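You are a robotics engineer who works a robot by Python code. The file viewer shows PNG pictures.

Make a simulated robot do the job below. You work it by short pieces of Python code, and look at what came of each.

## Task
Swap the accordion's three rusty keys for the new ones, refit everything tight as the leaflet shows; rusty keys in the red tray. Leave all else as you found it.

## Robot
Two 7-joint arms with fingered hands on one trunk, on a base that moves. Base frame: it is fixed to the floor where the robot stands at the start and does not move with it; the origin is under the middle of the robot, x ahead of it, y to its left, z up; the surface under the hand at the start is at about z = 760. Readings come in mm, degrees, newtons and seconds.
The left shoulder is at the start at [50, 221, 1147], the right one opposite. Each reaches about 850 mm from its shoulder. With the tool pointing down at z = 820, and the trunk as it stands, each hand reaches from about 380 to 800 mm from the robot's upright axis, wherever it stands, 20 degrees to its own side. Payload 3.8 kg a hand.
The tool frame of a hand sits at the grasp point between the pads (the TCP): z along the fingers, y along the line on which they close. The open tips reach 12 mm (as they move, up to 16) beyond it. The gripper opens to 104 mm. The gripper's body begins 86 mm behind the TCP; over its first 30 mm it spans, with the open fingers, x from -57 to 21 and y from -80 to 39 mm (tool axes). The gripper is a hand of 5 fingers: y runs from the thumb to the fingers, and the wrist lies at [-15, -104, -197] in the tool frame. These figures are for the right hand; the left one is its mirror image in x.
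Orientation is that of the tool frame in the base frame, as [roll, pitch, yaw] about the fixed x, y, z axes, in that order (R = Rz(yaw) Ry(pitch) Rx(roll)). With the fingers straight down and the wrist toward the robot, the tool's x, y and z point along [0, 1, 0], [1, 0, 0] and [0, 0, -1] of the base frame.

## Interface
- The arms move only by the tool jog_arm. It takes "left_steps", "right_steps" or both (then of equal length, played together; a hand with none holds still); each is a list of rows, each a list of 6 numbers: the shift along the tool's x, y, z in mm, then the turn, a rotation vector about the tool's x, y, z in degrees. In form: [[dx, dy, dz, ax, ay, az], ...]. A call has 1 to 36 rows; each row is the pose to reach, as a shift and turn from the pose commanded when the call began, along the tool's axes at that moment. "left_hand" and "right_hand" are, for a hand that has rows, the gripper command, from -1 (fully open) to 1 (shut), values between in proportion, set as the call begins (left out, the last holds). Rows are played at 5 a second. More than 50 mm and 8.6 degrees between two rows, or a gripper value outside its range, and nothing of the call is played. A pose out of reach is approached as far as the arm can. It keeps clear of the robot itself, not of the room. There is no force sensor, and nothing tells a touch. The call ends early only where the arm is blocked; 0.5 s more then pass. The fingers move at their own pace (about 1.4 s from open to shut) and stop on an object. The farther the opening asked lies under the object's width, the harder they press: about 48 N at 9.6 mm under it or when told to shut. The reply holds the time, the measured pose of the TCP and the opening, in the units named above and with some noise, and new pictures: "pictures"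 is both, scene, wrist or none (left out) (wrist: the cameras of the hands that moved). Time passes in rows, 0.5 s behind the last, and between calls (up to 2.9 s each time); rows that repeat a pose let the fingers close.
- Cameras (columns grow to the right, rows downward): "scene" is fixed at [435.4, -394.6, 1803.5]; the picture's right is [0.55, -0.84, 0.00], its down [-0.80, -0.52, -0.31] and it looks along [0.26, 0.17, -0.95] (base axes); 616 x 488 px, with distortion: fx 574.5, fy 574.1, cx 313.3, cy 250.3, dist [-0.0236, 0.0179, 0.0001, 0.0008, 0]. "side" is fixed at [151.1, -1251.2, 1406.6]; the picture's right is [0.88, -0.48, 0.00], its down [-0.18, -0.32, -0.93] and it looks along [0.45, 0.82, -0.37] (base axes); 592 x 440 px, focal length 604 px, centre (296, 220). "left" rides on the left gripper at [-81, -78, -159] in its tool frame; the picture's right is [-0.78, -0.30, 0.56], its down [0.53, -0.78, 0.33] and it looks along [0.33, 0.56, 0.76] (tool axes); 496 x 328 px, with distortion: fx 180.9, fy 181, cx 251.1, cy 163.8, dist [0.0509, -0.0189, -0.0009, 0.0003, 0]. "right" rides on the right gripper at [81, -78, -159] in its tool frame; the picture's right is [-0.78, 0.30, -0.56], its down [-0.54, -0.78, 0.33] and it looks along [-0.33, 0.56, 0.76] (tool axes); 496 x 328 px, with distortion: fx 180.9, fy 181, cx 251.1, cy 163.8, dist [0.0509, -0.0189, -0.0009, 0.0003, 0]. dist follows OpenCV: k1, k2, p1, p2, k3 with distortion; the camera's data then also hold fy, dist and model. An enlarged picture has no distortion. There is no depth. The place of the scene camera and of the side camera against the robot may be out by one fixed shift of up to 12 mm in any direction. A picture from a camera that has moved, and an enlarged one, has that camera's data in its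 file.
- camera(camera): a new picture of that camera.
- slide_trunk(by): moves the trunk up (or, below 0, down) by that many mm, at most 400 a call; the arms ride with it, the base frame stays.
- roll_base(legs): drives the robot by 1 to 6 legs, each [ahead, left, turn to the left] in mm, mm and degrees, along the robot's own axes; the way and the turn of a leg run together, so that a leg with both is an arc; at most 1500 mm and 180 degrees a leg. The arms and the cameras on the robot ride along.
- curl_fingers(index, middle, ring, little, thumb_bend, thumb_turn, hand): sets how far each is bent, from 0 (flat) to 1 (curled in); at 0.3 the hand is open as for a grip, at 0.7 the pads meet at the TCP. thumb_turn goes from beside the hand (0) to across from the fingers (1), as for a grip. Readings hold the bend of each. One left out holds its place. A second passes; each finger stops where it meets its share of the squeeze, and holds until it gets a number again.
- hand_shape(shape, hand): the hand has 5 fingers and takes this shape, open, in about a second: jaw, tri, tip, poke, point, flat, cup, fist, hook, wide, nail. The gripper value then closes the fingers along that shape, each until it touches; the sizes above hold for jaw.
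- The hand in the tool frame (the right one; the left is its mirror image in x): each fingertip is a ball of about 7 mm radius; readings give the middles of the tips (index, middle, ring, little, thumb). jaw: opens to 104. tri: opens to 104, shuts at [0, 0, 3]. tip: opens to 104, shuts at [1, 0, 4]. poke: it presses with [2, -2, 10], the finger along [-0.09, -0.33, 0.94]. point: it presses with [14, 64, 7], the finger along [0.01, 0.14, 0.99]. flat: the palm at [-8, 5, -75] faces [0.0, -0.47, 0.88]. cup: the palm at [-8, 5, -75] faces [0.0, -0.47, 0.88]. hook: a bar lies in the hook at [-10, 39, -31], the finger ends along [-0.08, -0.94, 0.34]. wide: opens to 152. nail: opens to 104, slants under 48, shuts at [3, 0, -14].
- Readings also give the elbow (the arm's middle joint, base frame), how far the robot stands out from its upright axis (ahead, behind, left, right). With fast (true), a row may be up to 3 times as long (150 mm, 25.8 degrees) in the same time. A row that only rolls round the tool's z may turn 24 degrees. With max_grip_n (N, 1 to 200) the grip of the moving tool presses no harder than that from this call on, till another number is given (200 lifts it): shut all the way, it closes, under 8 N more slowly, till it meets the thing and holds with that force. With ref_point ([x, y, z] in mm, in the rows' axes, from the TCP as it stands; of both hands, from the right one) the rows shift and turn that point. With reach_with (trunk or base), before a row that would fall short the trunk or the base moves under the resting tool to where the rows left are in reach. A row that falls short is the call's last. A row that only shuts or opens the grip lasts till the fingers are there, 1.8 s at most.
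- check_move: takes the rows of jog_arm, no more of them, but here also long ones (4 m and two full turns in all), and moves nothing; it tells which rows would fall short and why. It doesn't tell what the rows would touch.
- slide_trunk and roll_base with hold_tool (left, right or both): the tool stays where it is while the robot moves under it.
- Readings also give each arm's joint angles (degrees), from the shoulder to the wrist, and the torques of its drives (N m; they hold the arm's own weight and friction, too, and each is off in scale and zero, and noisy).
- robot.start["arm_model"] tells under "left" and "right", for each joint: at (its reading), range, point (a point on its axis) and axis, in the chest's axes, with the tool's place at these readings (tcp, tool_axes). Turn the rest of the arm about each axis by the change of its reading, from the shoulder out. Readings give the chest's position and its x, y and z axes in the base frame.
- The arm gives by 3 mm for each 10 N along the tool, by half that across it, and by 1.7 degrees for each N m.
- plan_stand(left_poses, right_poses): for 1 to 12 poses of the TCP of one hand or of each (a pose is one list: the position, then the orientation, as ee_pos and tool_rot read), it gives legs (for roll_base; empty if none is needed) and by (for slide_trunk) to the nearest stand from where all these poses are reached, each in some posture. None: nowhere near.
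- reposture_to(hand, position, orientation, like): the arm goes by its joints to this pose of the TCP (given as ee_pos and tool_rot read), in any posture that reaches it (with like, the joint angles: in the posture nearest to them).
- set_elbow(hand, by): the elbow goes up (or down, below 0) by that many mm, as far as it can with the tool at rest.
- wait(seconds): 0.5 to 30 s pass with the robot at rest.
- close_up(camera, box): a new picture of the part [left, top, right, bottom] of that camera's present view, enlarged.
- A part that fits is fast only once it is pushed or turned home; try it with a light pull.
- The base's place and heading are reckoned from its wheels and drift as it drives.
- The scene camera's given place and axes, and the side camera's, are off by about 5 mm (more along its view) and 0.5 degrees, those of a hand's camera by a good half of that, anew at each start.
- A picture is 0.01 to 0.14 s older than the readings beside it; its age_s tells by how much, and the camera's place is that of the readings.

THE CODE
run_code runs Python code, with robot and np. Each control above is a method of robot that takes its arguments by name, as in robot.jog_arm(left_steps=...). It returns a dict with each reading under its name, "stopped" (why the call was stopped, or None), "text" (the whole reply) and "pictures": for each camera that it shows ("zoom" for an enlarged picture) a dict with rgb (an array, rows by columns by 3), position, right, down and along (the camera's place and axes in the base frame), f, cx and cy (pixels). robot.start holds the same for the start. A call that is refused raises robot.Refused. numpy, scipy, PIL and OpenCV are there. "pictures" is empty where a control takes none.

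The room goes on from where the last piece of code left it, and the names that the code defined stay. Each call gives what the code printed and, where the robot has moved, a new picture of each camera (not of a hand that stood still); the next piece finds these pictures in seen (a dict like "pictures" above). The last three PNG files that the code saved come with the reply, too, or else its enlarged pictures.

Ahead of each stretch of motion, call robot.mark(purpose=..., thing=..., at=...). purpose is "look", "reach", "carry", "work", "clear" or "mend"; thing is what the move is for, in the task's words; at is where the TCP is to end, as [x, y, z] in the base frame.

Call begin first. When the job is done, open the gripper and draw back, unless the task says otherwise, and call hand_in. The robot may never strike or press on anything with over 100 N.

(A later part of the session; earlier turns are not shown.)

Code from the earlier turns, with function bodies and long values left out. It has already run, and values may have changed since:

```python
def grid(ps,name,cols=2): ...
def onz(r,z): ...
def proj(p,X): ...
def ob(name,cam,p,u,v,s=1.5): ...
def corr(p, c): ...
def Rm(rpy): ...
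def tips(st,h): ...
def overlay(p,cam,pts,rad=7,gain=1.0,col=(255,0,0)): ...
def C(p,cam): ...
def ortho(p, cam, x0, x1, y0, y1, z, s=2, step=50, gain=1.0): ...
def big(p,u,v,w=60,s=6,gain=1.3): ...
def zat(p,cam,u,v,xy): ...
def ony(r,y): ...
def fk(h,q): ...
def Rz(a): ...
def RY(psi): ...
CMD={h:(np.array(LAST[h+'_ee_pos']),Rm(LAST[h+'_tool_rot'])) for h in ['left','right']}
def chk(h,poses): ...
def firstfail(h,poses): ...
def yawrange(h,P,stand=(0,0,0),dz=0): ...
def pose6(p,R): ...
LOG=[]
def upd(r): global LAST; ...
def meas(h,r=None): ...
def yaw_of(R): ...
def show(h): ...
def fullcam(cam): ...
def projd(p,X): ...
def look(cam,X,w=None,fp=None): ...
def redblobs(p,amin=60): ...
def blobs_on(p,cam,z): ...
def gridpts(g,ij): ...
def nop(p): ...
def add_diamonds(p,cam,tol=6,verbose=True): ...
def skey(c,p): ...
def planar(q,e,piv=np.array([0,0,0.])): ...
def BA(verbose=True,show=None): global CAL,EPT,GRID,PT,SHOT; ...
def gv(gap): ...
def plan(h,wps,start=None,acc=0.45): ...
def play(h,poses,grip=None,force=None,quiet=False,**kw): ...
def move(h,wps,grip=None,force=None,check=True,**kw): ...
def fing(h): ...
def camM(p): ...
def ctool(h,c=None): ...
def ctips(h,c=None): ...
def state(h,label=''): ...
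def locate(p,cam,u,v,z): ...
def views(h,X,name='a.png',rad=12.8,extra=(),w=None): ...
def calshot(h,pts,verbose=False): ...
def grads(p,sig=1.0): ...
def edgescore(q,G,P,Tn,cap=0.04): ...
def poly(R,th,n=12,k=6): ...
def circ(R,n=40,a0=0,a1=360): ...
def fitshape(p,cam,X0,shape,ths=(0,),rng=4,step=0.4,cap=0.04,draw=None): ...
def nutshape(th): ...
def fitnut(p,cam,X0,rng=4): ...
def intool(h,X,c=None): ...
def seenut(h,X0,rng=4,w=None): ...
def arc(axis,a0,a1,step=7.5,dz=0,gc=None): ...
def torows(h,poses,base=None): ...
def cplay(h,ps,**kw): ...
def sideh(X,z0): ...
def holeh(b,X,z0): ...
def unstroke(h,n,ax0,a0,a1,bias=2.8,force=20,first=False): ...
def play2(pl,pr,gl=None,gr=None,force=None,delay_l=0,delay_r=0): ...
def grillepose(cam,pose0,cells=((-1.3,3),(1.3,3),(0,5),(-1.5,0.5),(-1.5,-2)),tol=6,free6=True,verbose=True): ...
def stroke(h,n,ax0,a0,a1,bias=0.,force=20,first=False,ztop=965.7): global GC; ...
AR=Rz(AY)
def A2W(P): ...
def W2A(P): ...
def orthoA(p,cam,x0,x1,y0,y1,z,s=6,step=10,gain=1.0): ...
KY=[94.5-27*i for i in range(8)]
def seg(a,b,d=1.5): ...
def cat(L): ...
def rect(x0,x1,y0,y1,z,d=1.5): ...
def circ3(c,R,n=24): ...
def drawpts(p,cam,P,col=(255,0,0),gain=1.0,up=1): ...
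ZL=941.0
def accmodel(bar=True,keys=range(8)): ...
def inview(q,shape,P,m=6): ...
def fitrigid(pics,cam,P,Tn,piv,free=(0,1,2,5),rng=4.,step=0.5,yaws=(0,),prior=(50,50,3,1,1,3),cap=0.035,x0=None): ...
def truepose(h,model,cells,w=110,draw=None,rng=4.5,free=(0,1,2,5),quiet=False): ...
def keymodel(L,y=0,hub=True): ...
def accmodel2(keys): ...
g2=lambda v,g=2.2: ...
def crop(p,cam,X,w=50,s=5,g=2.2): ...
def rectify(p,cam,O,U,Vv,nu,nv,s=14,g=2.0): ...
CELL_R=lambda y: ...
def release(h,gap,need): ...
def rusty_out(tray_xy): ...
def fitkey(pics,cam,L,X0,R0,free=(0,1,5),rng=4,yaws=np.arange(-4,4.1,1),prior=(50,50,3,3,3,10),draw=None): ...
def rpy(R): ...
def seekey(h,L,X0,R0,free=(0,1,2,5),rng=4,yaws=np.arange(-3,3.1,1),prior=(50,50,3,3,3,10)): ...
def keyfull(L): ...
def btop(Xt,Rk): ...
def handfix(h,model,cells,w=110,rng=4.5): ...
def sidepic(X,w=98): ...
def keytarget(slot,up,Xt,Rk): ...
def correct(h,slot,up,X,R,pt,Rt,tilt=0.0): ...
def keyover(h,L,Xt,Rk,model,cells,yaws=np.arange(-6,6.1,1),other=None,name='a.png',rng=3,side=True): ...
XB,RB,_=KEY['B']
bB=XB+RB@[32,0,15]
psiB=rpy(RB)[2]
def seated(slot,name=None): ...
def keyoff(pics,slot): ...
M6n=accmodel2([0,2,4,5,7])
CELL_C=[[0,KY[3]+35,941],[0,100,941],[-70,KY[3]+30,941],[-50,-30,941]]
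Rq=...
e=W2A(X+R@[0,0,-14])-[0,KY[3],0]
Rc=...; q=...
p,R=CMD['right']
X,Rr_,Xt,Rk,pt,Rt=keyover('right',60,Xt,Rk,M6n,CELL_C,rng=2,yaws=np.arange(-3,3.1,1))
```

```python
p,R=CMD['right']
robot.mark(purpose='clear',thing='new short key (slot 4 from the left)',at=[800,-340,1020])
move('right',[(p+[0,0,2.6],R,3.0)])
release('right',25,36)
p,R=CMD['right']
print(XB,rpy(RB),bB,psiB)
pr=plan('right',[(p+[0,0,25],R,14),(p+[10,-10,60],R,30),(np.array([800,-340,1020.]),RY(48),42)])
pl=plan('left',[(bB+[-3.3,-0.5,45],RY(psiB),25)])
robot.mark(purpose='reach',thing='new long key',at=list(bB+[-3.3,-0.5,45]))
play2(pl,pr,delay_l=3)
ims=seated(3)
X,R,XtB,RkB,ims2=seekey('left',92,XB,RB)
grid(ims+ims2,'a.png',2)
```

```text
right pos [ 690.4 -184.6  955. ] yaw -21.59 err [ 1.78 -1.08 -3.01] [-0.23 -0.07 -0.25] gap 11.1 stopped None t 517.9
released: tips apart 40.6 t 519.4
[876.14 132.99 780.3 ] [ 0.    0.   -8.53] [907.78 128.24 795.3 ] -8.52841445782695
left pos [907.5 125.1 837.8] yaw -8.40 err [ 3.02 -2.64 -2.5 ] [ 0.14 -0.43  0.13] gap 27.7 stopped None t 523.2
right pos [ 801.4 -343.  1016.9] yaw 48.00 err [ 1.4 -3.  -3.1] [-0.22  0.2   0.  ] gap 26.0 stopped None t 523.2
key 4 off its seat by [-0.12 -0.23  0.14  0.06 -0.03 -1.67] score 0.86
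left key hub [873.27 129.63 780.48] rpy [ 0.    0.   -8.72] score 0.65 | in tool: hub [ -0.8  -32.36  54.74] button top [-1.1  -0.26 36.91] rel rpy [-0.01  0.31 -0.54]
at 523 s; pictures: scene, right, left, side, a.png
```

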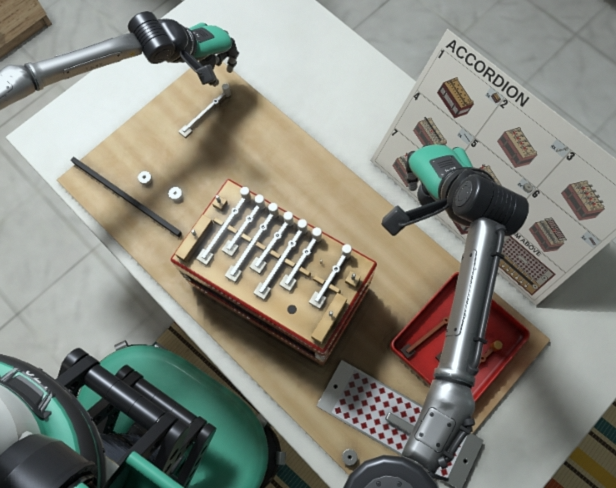

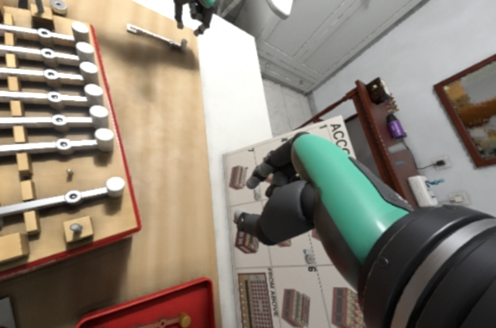

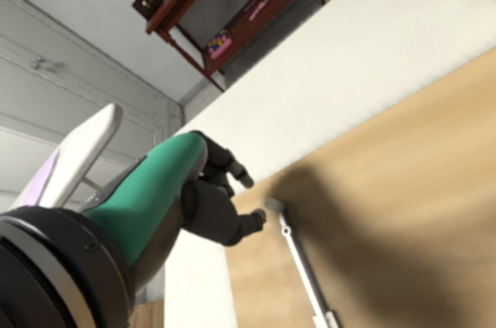

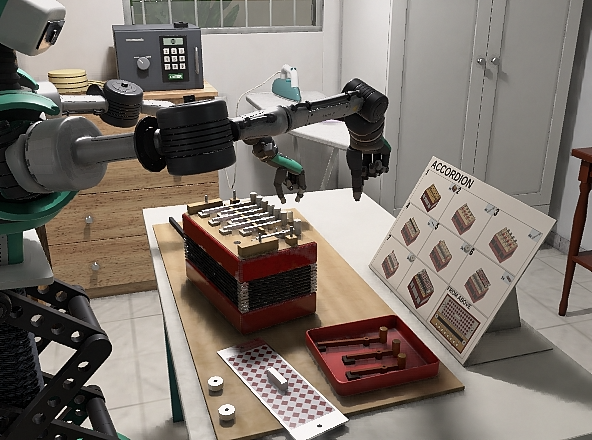

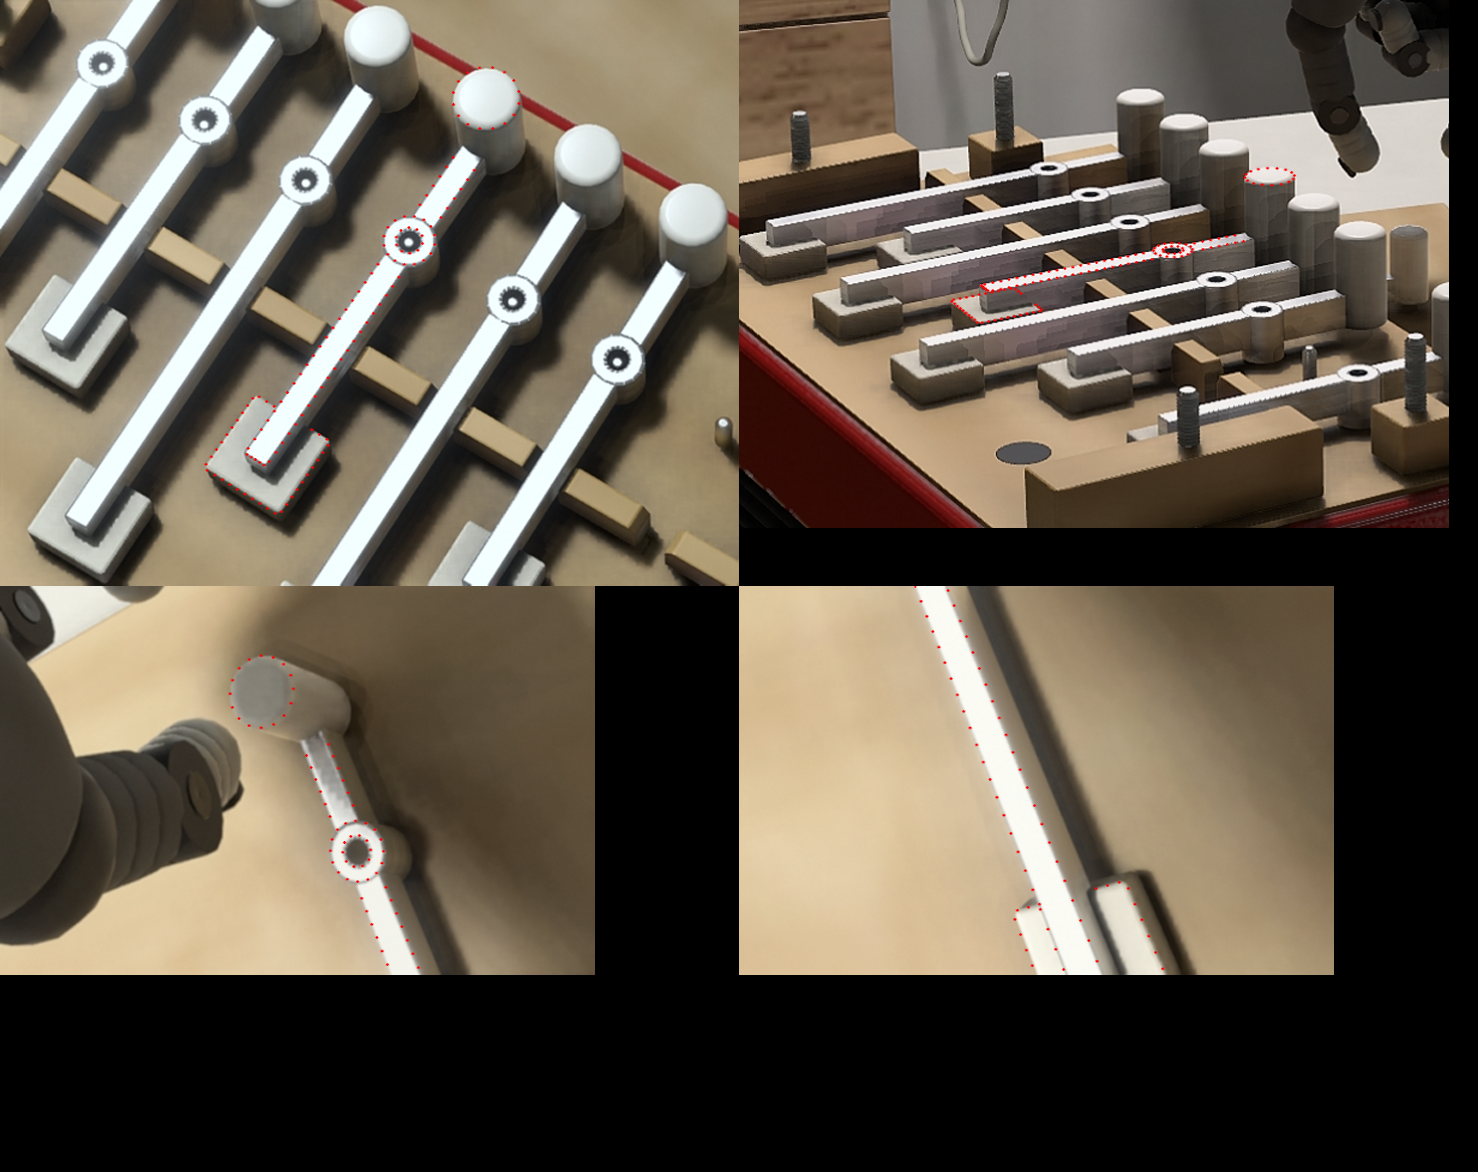

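```python
fing('left')
for r in LOG[::-1]:
    if r.get('left_shape')=='tip' and r.get('left_finger_gap',99)<16:
        print(r['clock'],r['left_finger_gap'],r['left_fingertips'][0],r['left_fingertips'][4])
        if r['clock']<470: break
```

```text
left tip tips [[-0.3, 20.1, 4.8], [7.7, -3.5, -48.3], [25.0, -6.9, -56.8], [35.5, -8.1, -62.7], [-0.1, -20.7, 2.1]] bend [0.6, 0.93, 0.95, 0.96, 0.59, 1.0] elbow [507.4, 239.1, 1116.3] q [93.0, 23.1, -108.1, 44.3, -90.3, 37.4, -161.1] tau [18.75, 0.31, 5.44, -2.31, -0.02, -0.63, -0.08]
494.5 10.4 [-4.2, 10.7, 4.1] [-1.2, -13.1, 1.9]
493.4 10.2 [-0.8, 11.4, 3.6] [-1.4, -12.1, 2.4]
491.7 10.8 [-0.8, 11.4, 3.6] [-0.6, -13.2, 1.7]
490.4 10.8 [-0.8, 11.4, 3.6] [-0.6, -13.2, 1.7]
489.6 10.8 [-0.8, 11.4, 3.6] [-0.6, -13.2, 1.7]
487.1 10.9 [-1.2, 10.1, 4.2] [-2.0, -13.3, 1.6]
482.6 11.3 [-0.3, 11.2, 4.4] [-0.6, -13.5, 1.6]
481.0 11.3 [-0.3, 11.2, 4.4] [-0.6, -13.5, 1.6]
427.4 10.3 [-1.5, 12.8, 4.0] [0.3, -11.8, 3.3]
at 523 s; pictures: none, as the robot has not moved
```

```python
p,R=CMD['left'];d=btop(XtB,RkB)-np.array([-0.7,-0.4,-3.0]);tgt=p+R@d
robot.mark(purpose='reach',thing='new long key',at=list(tgt))
move('left',[(tgt+[0,0,10],R,16),(tgt,R,7)])
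X,R_,XtB,RkB,ims2=seekey('left',92,X,RB,rng=2)
grid(ims2,'a.png',2)
```

```text
left pos [906.2 126.  797.7] yaw -8.40 err [ 1.64 -1.32 -2.69] [ 0.24 -0.44  0.13] gap 27.7 stopped None t 525.4
left key hub [873.01 129.01 780.51] rpy [ 0.    0.   -8.56] score 0.61 | in tool: hub [ -1.9  -32.97  13.81] button top [-2.1  -0.89 -4.04] rel rpy [ 0.04  0.27 -0.34]
at 525 s; pictures: scene, left, side, a.png
```

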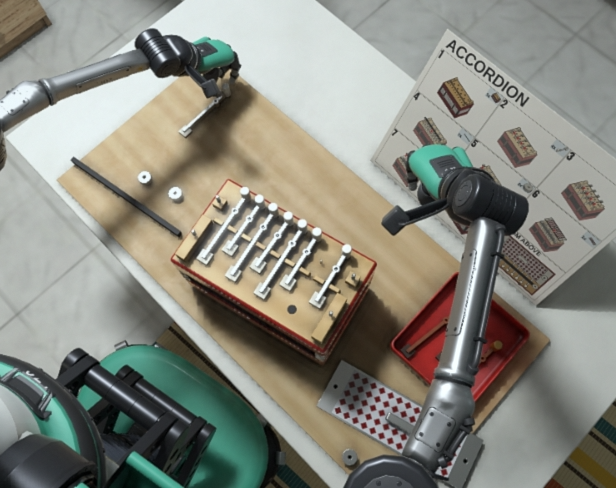

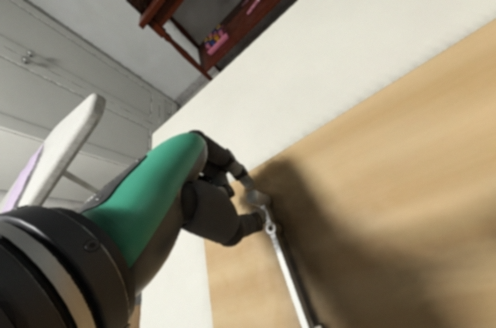

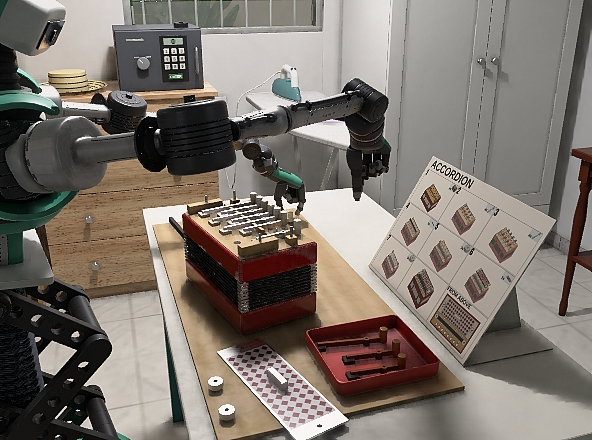

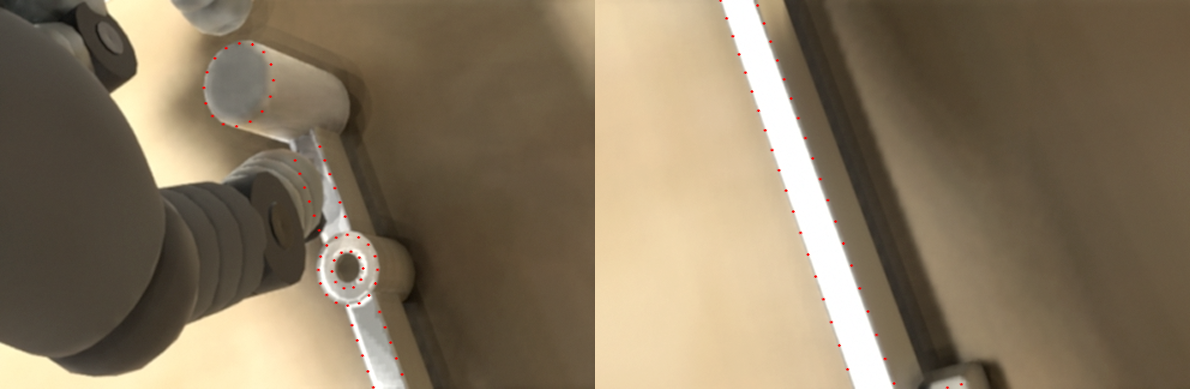

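```python
p,R=CMD['left'];d=btop(XtB,RkB)-np.array([-0.7,-0.6,-3.2]);tgt=p+R@d
play('left',[(tgt,R)],quiet=True)
play('left',[CMD['left']],grip=1.0,force=16)
fing('left')
robot.mark(purpose='carry',thing='new long key',at=list(tgt+[0,0,60]))
move('left',[(tgt+[0,0,10],R,6),(tgt+[0,0,60],R,22)])
c=fullcam('left');pt,Rt=ctool('left',c)
X,R_,XtB,RkB,ims2=seekey('left',92,pt+Rt@(XtB-d),Rt@RkB,free=(0,1,2,3,4,5),rng=5,yaws=np.arange(-20,20.1,2),prior=(50,50,3,3,4,20))
grid(ims2,'a.png',2);fing('left')
```

```text
left pos [906.9 124.9 797.9] yaw -8.40 err [ 2.83 -1.08 -3.33] [ 0.14 -0.43  0.13] gap 11.6 stopped None t 527.4
left tip tips [[-2.9, 9.3, 3.7], [8.7, -3.6, -52.1], [24.6, -6.9, -61.1], [35.8, -7.1, -66.1], [0.2, -14.0, 1.9]] bend [0.69, 0.96, 0.98, 0.99, 0.64, 1.0] elbow [510.7, 220.2, 1089.9] q [88.1, 19.9, -107.0, 37.9, -89.3, 34.3, -164.4] tau [18.68, 0.11, 4.69, -2.14, -0.01, -0.7, -0.06]
left pos [906.  125.3 858.3] yaw -8.40 err [ 1.93 -0.68 -2.93] [ 0.24 -0.44  0.13] gap 11.1 stopped None t 529.0
left key hub [871.17 130.98 841.42] rpy [ -0.02   0.03 -12.23] score 0.50 | in tool: hub [  0.95 -33.77  15.07] button top [-1.24 -1.73 -2.72] rel rpy [-0.08  0.38 -3.95]
left tip tips [[-1.0, 8.6, 2.5], [8.2, -3.0, -57.9], [25.4, -5.5, -64.6], [36.6, -6.3, -69.8], [0.2, -14.0, 1.9]] bend [0.69, 1.0, 1.0, 1.0, 0.64, 1.0] elbow [509.4, 244.2, 1125.6] q [95.1, 24.3, -107.4, 46.7, -91.2, 39.4, -160.1] tau [18.5, 0.09, 5.68, -2.67, 0.04, -0.54, -0.14]
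at 529 s; pictures: scene, left, side, a.png
```

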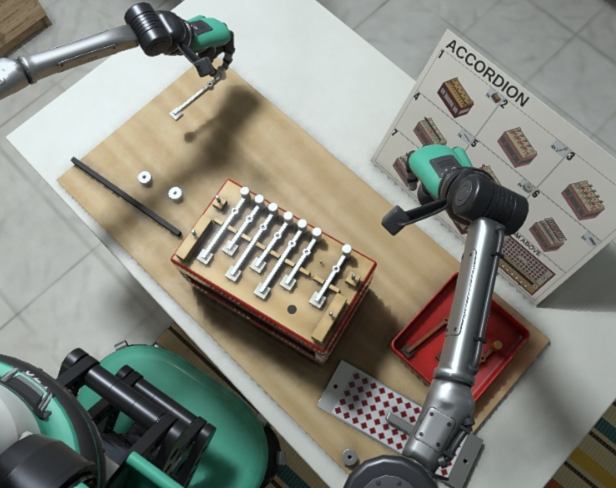

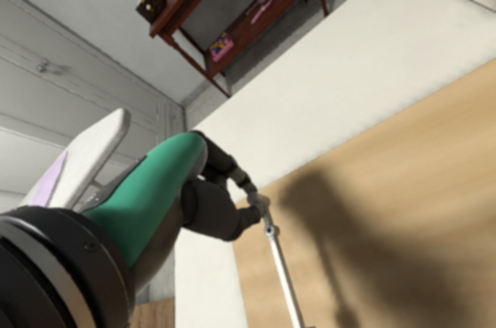

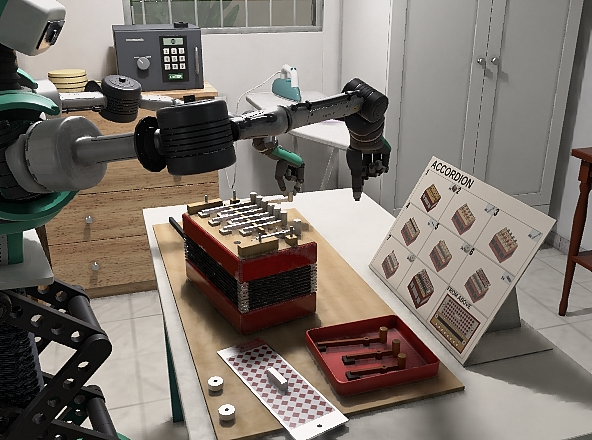

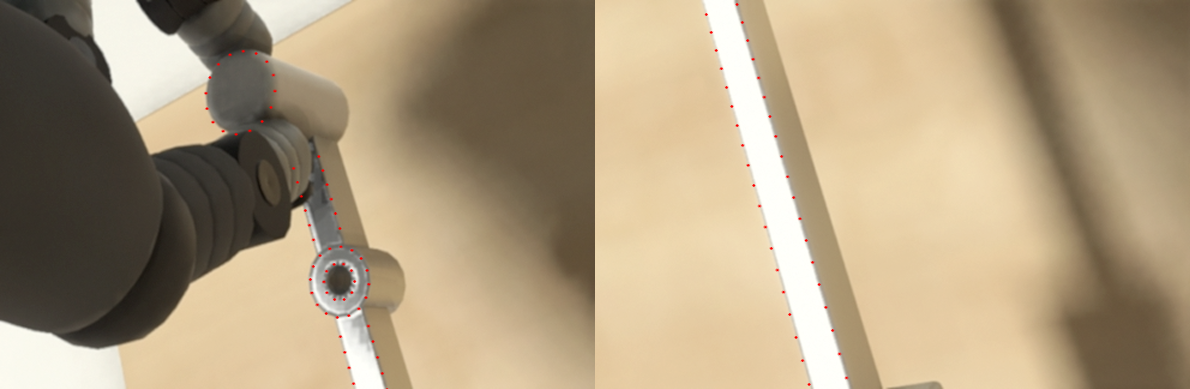

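```python
p,R=CMD['left']
pT,RT=keytarget(6,30,XtB,RkB)
RT=RY(yaw_of(RT));pT=A2W([0,KY[6],ZL+.4+30])-RT@XtB-np.array([3.3,0.5,-4.7])
print(pT,yaw_of(RT))
pl=plan('left',[(np.array([880,95,960.]),R,38),(np.array([830,20,1020.]),RY(-3),42),(np.array([720,-220,1020.]),RT,42),(pT+[0,0,20],RT,25),(pT,RT,14)])
pr=plan('right',[(np.array([770,-490,1020.]),RY(48),36)])
robot.mark(purpose='carry',thing='new long key',at=list(pT))
play2(pl,pr)
CELL_B=[[0,-105,941],[0,-30,941],[-70,-110,941],[-70,-20,941]]
M7=accmodel2([0,1,2,3,4,5,7])
X,R_,XtB,RkB,pt,Rt=keyover('left',92,XtB,RkB,M7,CELL_B,yaws=np.arange(-10,10.1,1),rng=5)
fing('left')
```

```text
[ 694.06 -259.98  991.17] 6.228940619082602
left pos [ 697.5 -260.1  989.2] yaw 6.10 err [ 3.44 -0.12 -1.97] [-0.08 -0.21 -0.13] gap 10.4 stopped None t 533.5
right pos [ 771.8 -492.  1018.9] yaw 48.00 err [ 1.8 -2.  -1.1] [-0.22  0.2  -0.  ] gap 26.0 stopped None t 533.5
left TCP acc [ 35.3  -65.67 987.37] yaw 4.17 score 0.64 true-cmd [ 4.83  1.01 -3.8 ]
key hub top acc [  2.07 -71.36 973.77] bottom [  2.05 -71.49 959.77] rpy rel [-0.53  0.12  4.72] score 0.79 in tool [ -3.19 -33.63  13.43]
left tip tips [[-0.4, 10.0, 4.4], [8.2, -3.0, -57.9], [25.4, -5.5, -64.6], [37.2, -5.5, -70.9], [-1.1, -14.3, 1.8]] bend [0.68, 1.0, 1.0, 1.0, 0.64, 1.0] elbow [508.3, 62.2, 1187.5] q [106.6, -12.0, -93.8, 66.8, -116.8, 85.2, -93.3] tau [14.41, 0.93, 6.86, -2.08, -0.54, 0.0, -0.1]
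at 534 s; pictures: scene, right, left, side, a.png
```

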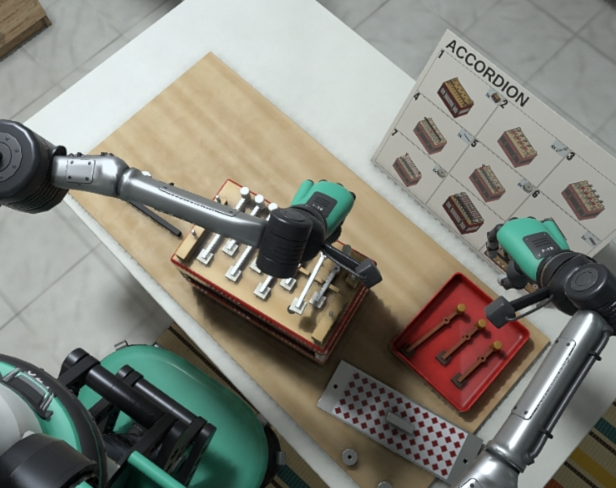

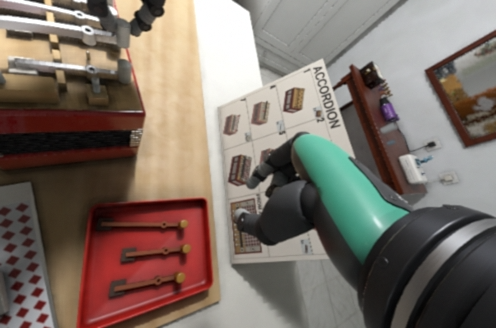

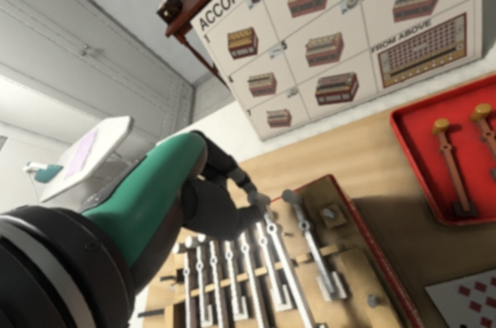

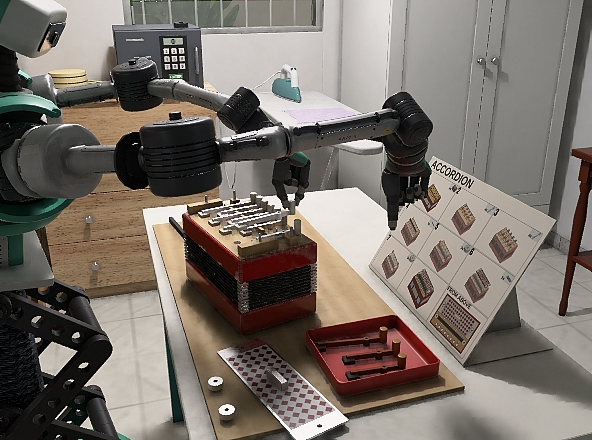

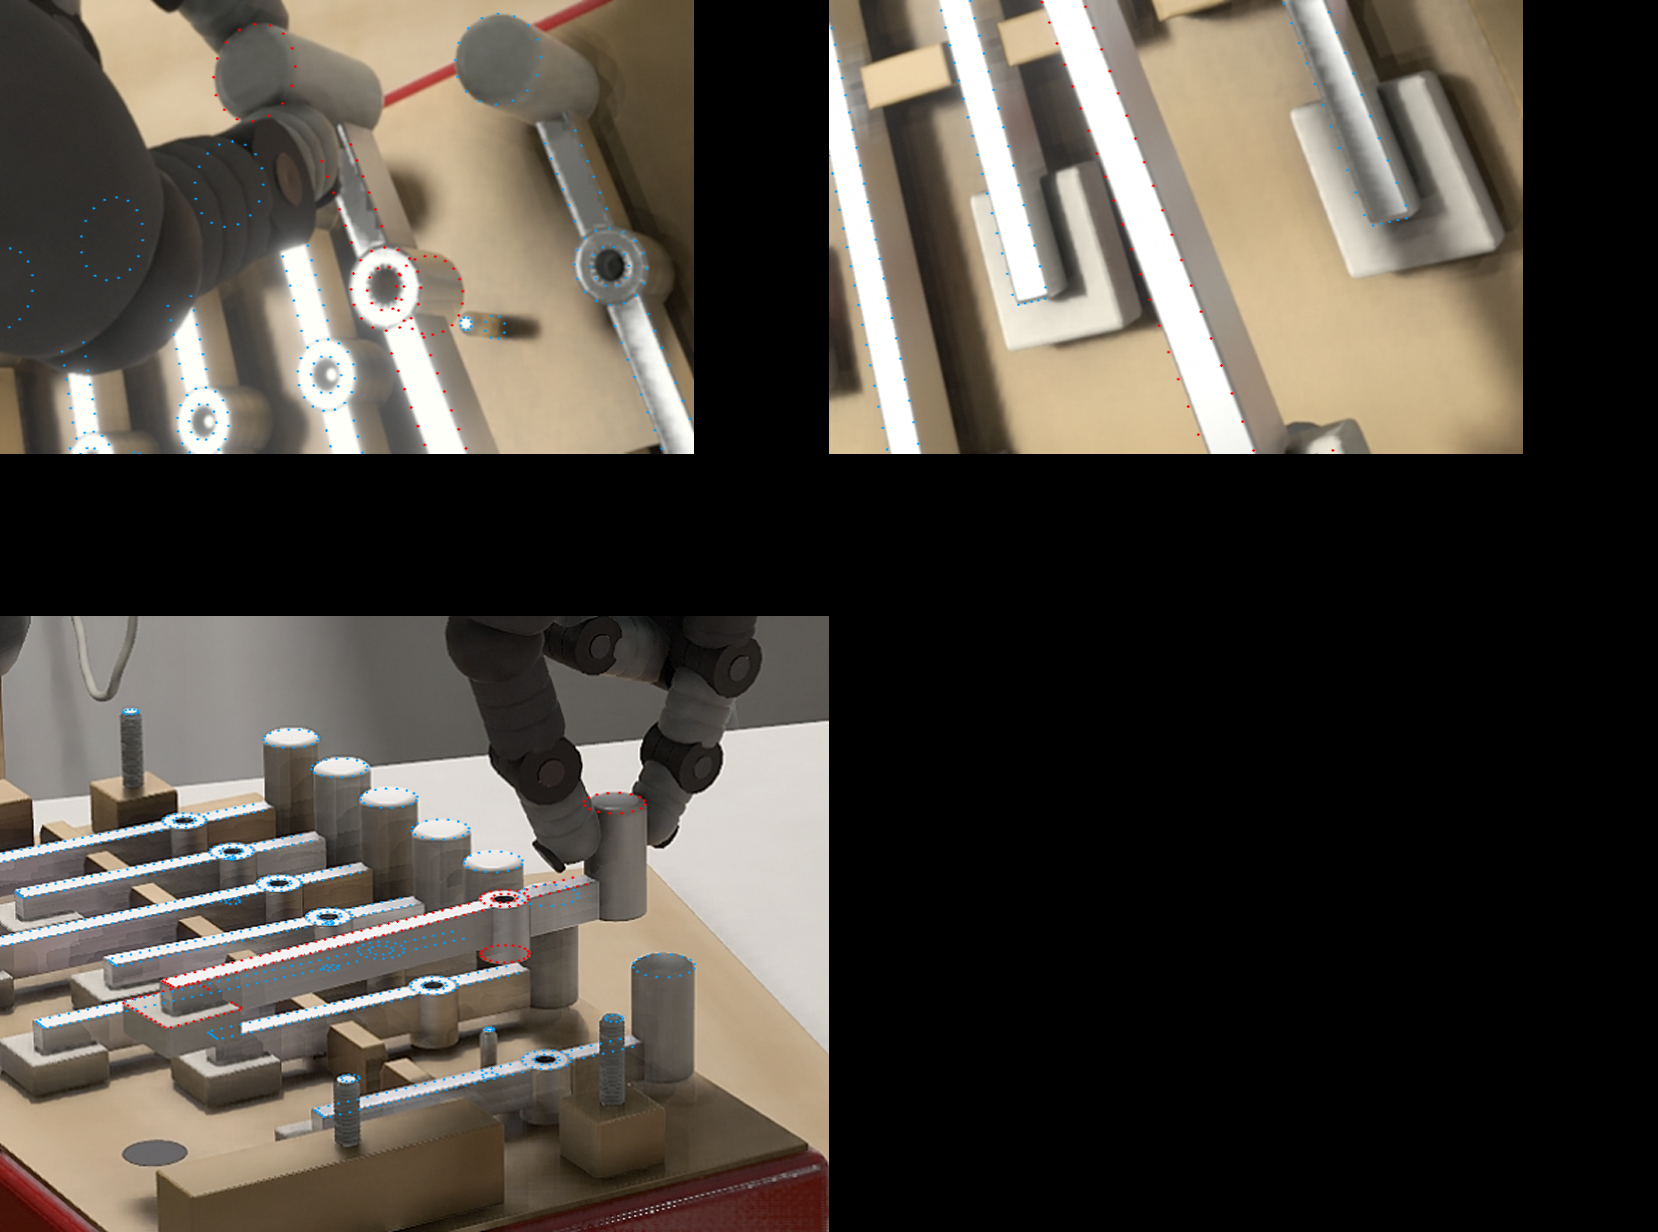

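```python
p2,R2=correct('left',6,13.5,X,R_,pt,Rt)
robot.mark(purpose='carry',thing='new long key',at=list(p2))
move('left',[(p2+[0,0,8],R2,8,3),(p2,R2,5)])
X,R_,XtB,RkB,pt,Rt=keyover('left',92,XtB,RkB,M7,CELL_B,yaws=np.arange(-6,6.1,1),rng=3)
print(KY[6]);fing('left')
```

```text
left pos [ 694.6 -259.3  969.7] yaw 1.90 err [ 2.27 -0.49 -2.6 ] [ 0.11 -0.2   0.39] gap 10.4 stopped None t 534.9
left TCP acc [ 32.78 -64.98 968.61] yaw -0.34 score 0.61 true-cmd [ 4.01  0.42 -3.69]
key hub top acc [ -0.66 -67.77 954.82] bottom [ -0.72 -67.81 940.82] rpy rel [-0.15  0.24  0.33] score 0.78 in tool [ -2.97 -33.47  13.68]
-67.5
left tip tips [[-0.4, 10.0, 4.4], [8.2, -3.0, -57.9], [25.4, -5.5, -64.6], [37.2, -5.5, -70.9], [-1.1, -14.3, 1.8]] bend [0.68, 1.0, 1.0, 1.0, 0.64, 1.0] elbow [514.4, 70.6, 1168.9] q [103.1, -9.9, -93.5, 69.8, -120.1, 83.0, -95.7] tau [14.13, 0.3, 6.67, -1.82, -0.62, -0.09, -0.07]
at 535 s; pictures: scene, left, side, a.png
```

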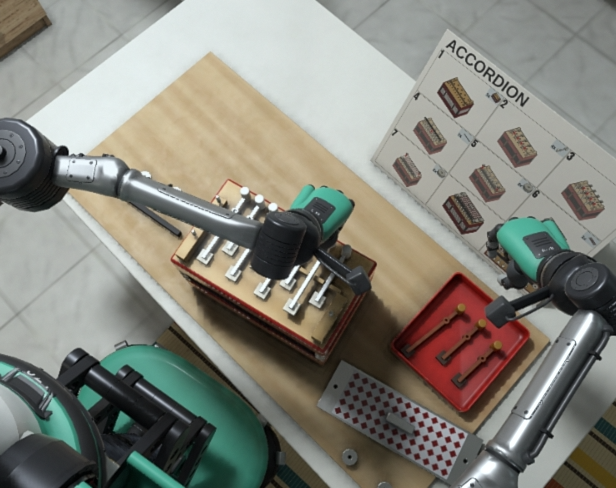

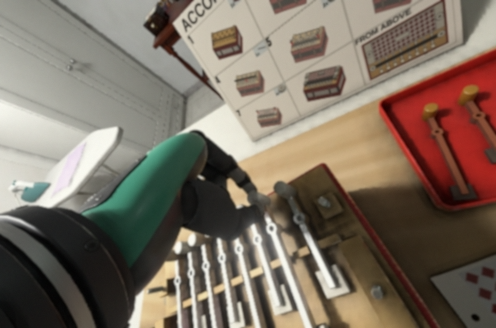

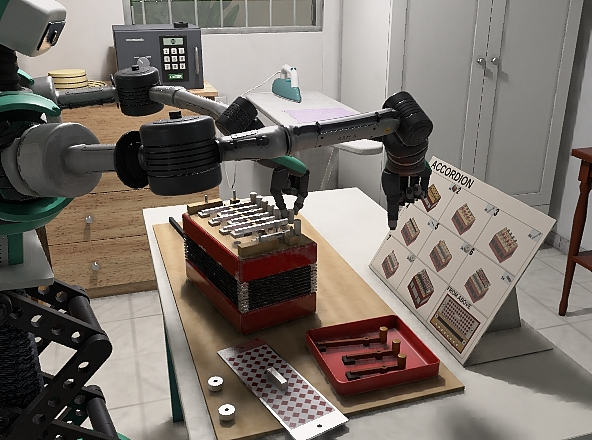

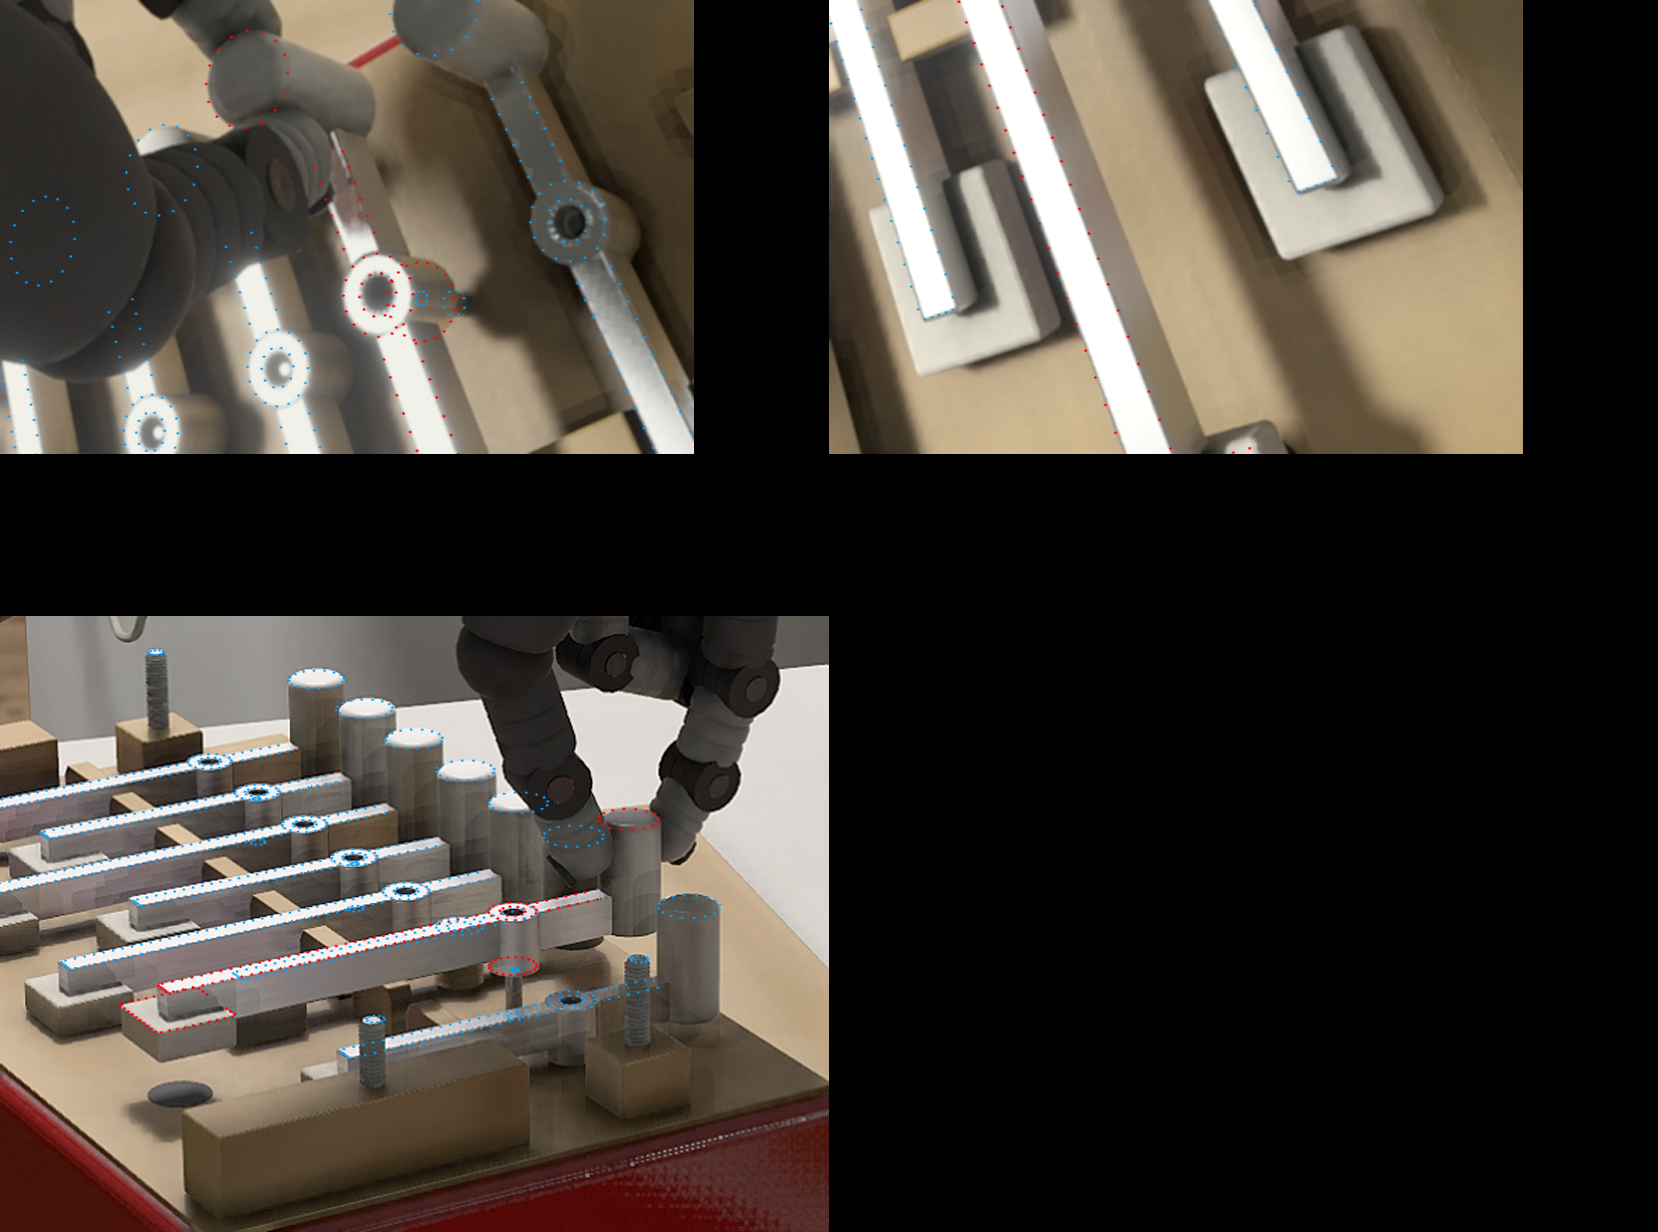

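```python
p,R=CMD['left'];p2=p+AR@np.array([0.5,0.25,0])
robot.mark(purpose='work',thing='new long key',at=list(p2+[0,0,-15]))
move('left',[(p2+[0,0,-1],R,2),(p2+[0,0,-7],R,3)])
X,R_,XtB,RkB,pt,Rt=keyover('left',92,XtB,RkB,M7,CELL_B,yaws=np.arange(-3,3.1,1),rng=3)
```

```text
left pos [ 695.5 -258.7  961.5] yaw 1.90 err [ 2.69 -0.16 -3.8 ] [ 0.2  -0.09  0.39] gap 10.4 stopped None t 536.2
left TCP acc [ 33.45 -64.01 960.19] yaw -0.04 score 0.60 true-cmd [ 4.15  1.15 -5.11]
key hub top acc [ -0.16 -67.09 946.36] bottom [ -0.24 -67.16 932.36] rpy rel [-0.28  0.32  0.75] score 0.75 in tool [ -3.08 -33.63  13.77]
at 536 s; pictures: scene, left, side, a.png
```

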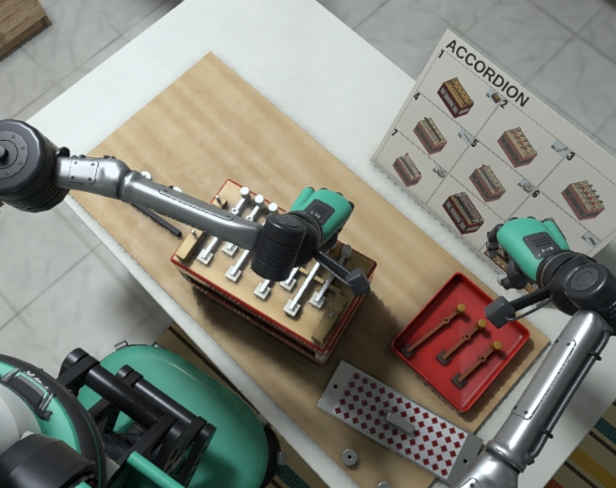

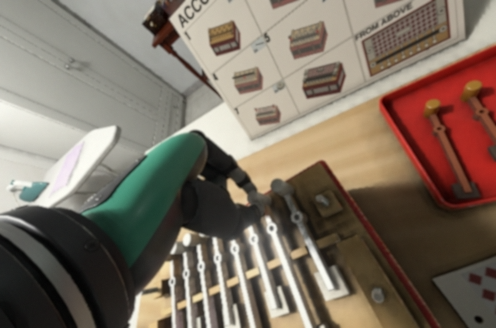

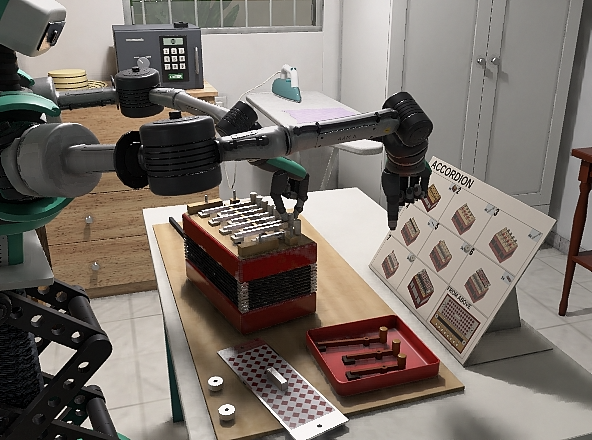

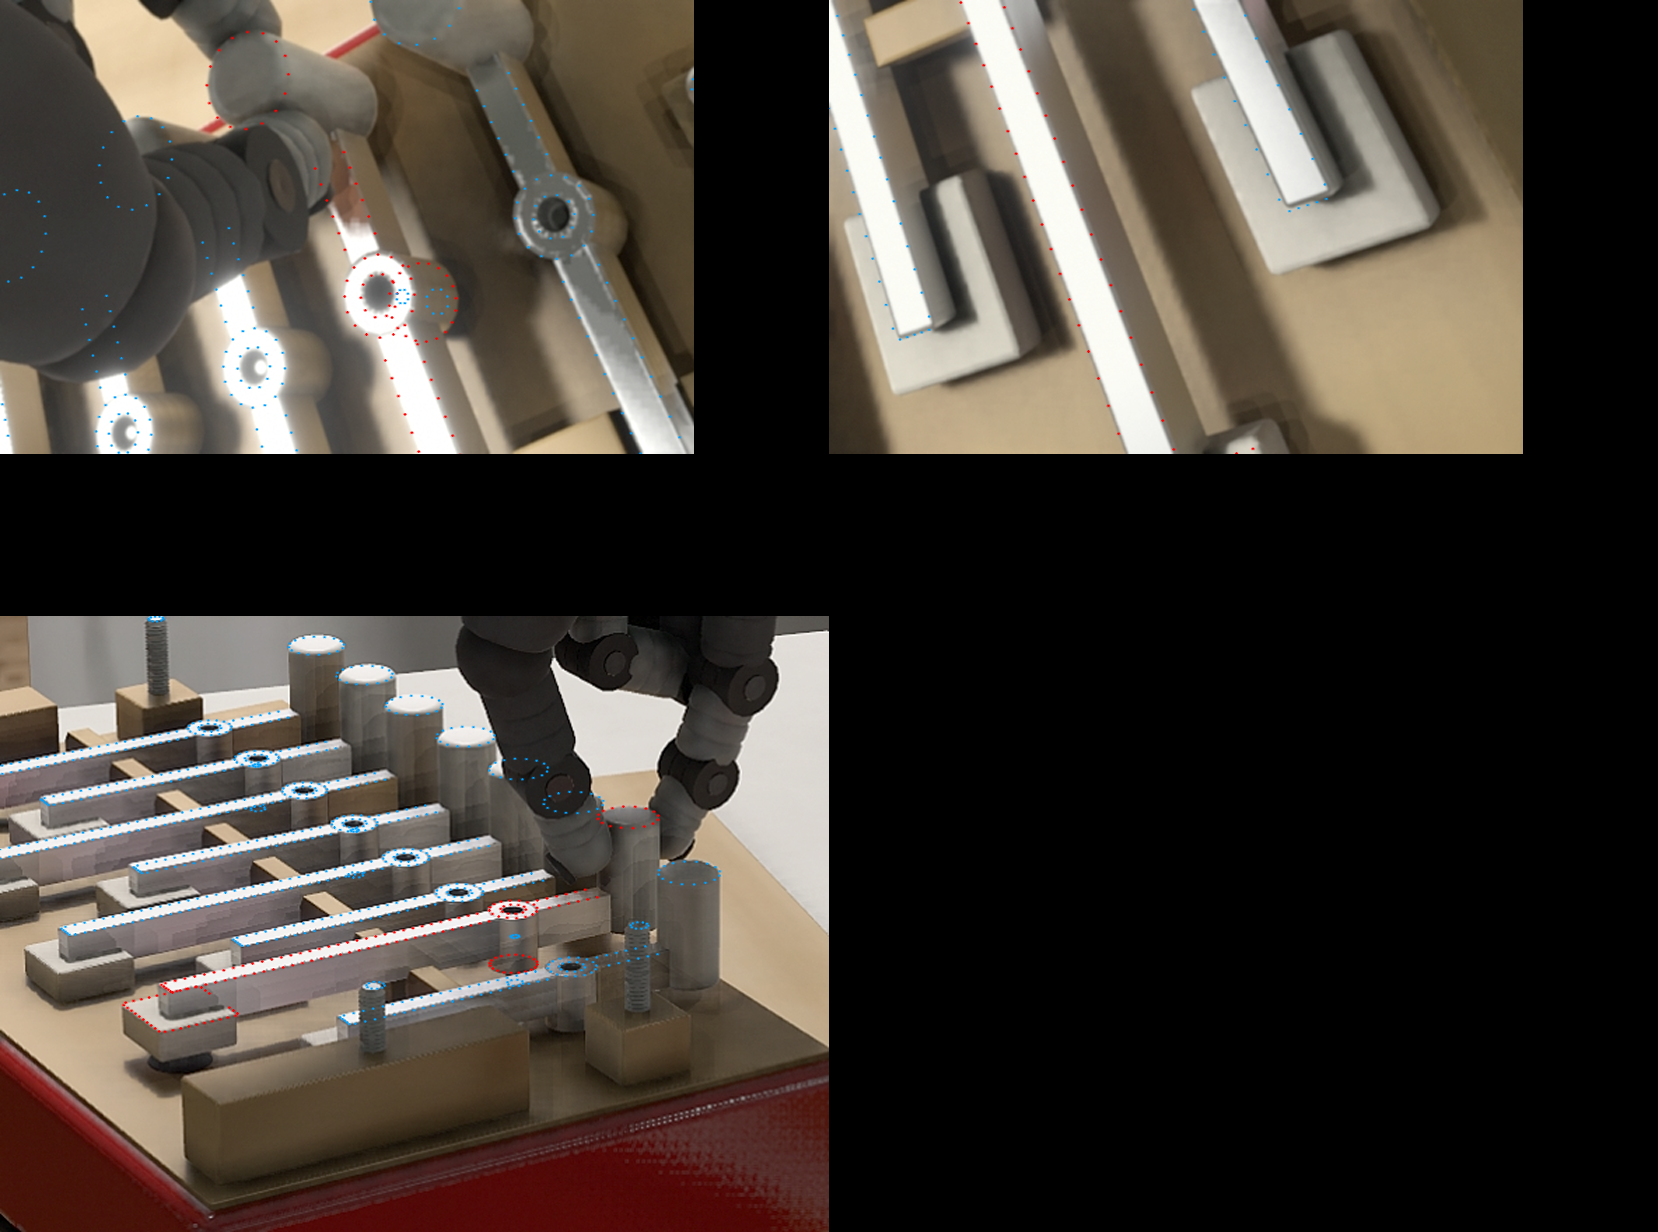

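```python
p,R=CMD['left']
move('left',[(p+[0,0,-6.8]+AR@np.array([0,-0.4,0]),Rz(-0.4)@R,3)])
X,R_,XtB,RkB,pt,Rt=keyover('left',92,XtB,RkB,M7,CELL_B,yaws=np.arange(-3,3.1,1),rng=3)
```

```text
left pos [ 695.4 -258.6  956.7] yaw 1.30 err [ 2.57  0.34 -1.8 ] [ 0.1  -0.2   0.19] gap 10.4 stopped None t 537.2
left TCP acc [ 33.33 -64.69 954.65] yaw -0.74 score 0.60 true-cmd [ 4.05  0.87 -3.85]
key hub top acc [ -0.27 -67.19 941.76] bottom [ -0.6  -67.45 927.76] rpy rel [-1.08  1.33 -0.57] score 0.74 in tool [ -2.93 -33.61  12.78]
at 537 s; pictures: scene, left, side, a.png
```

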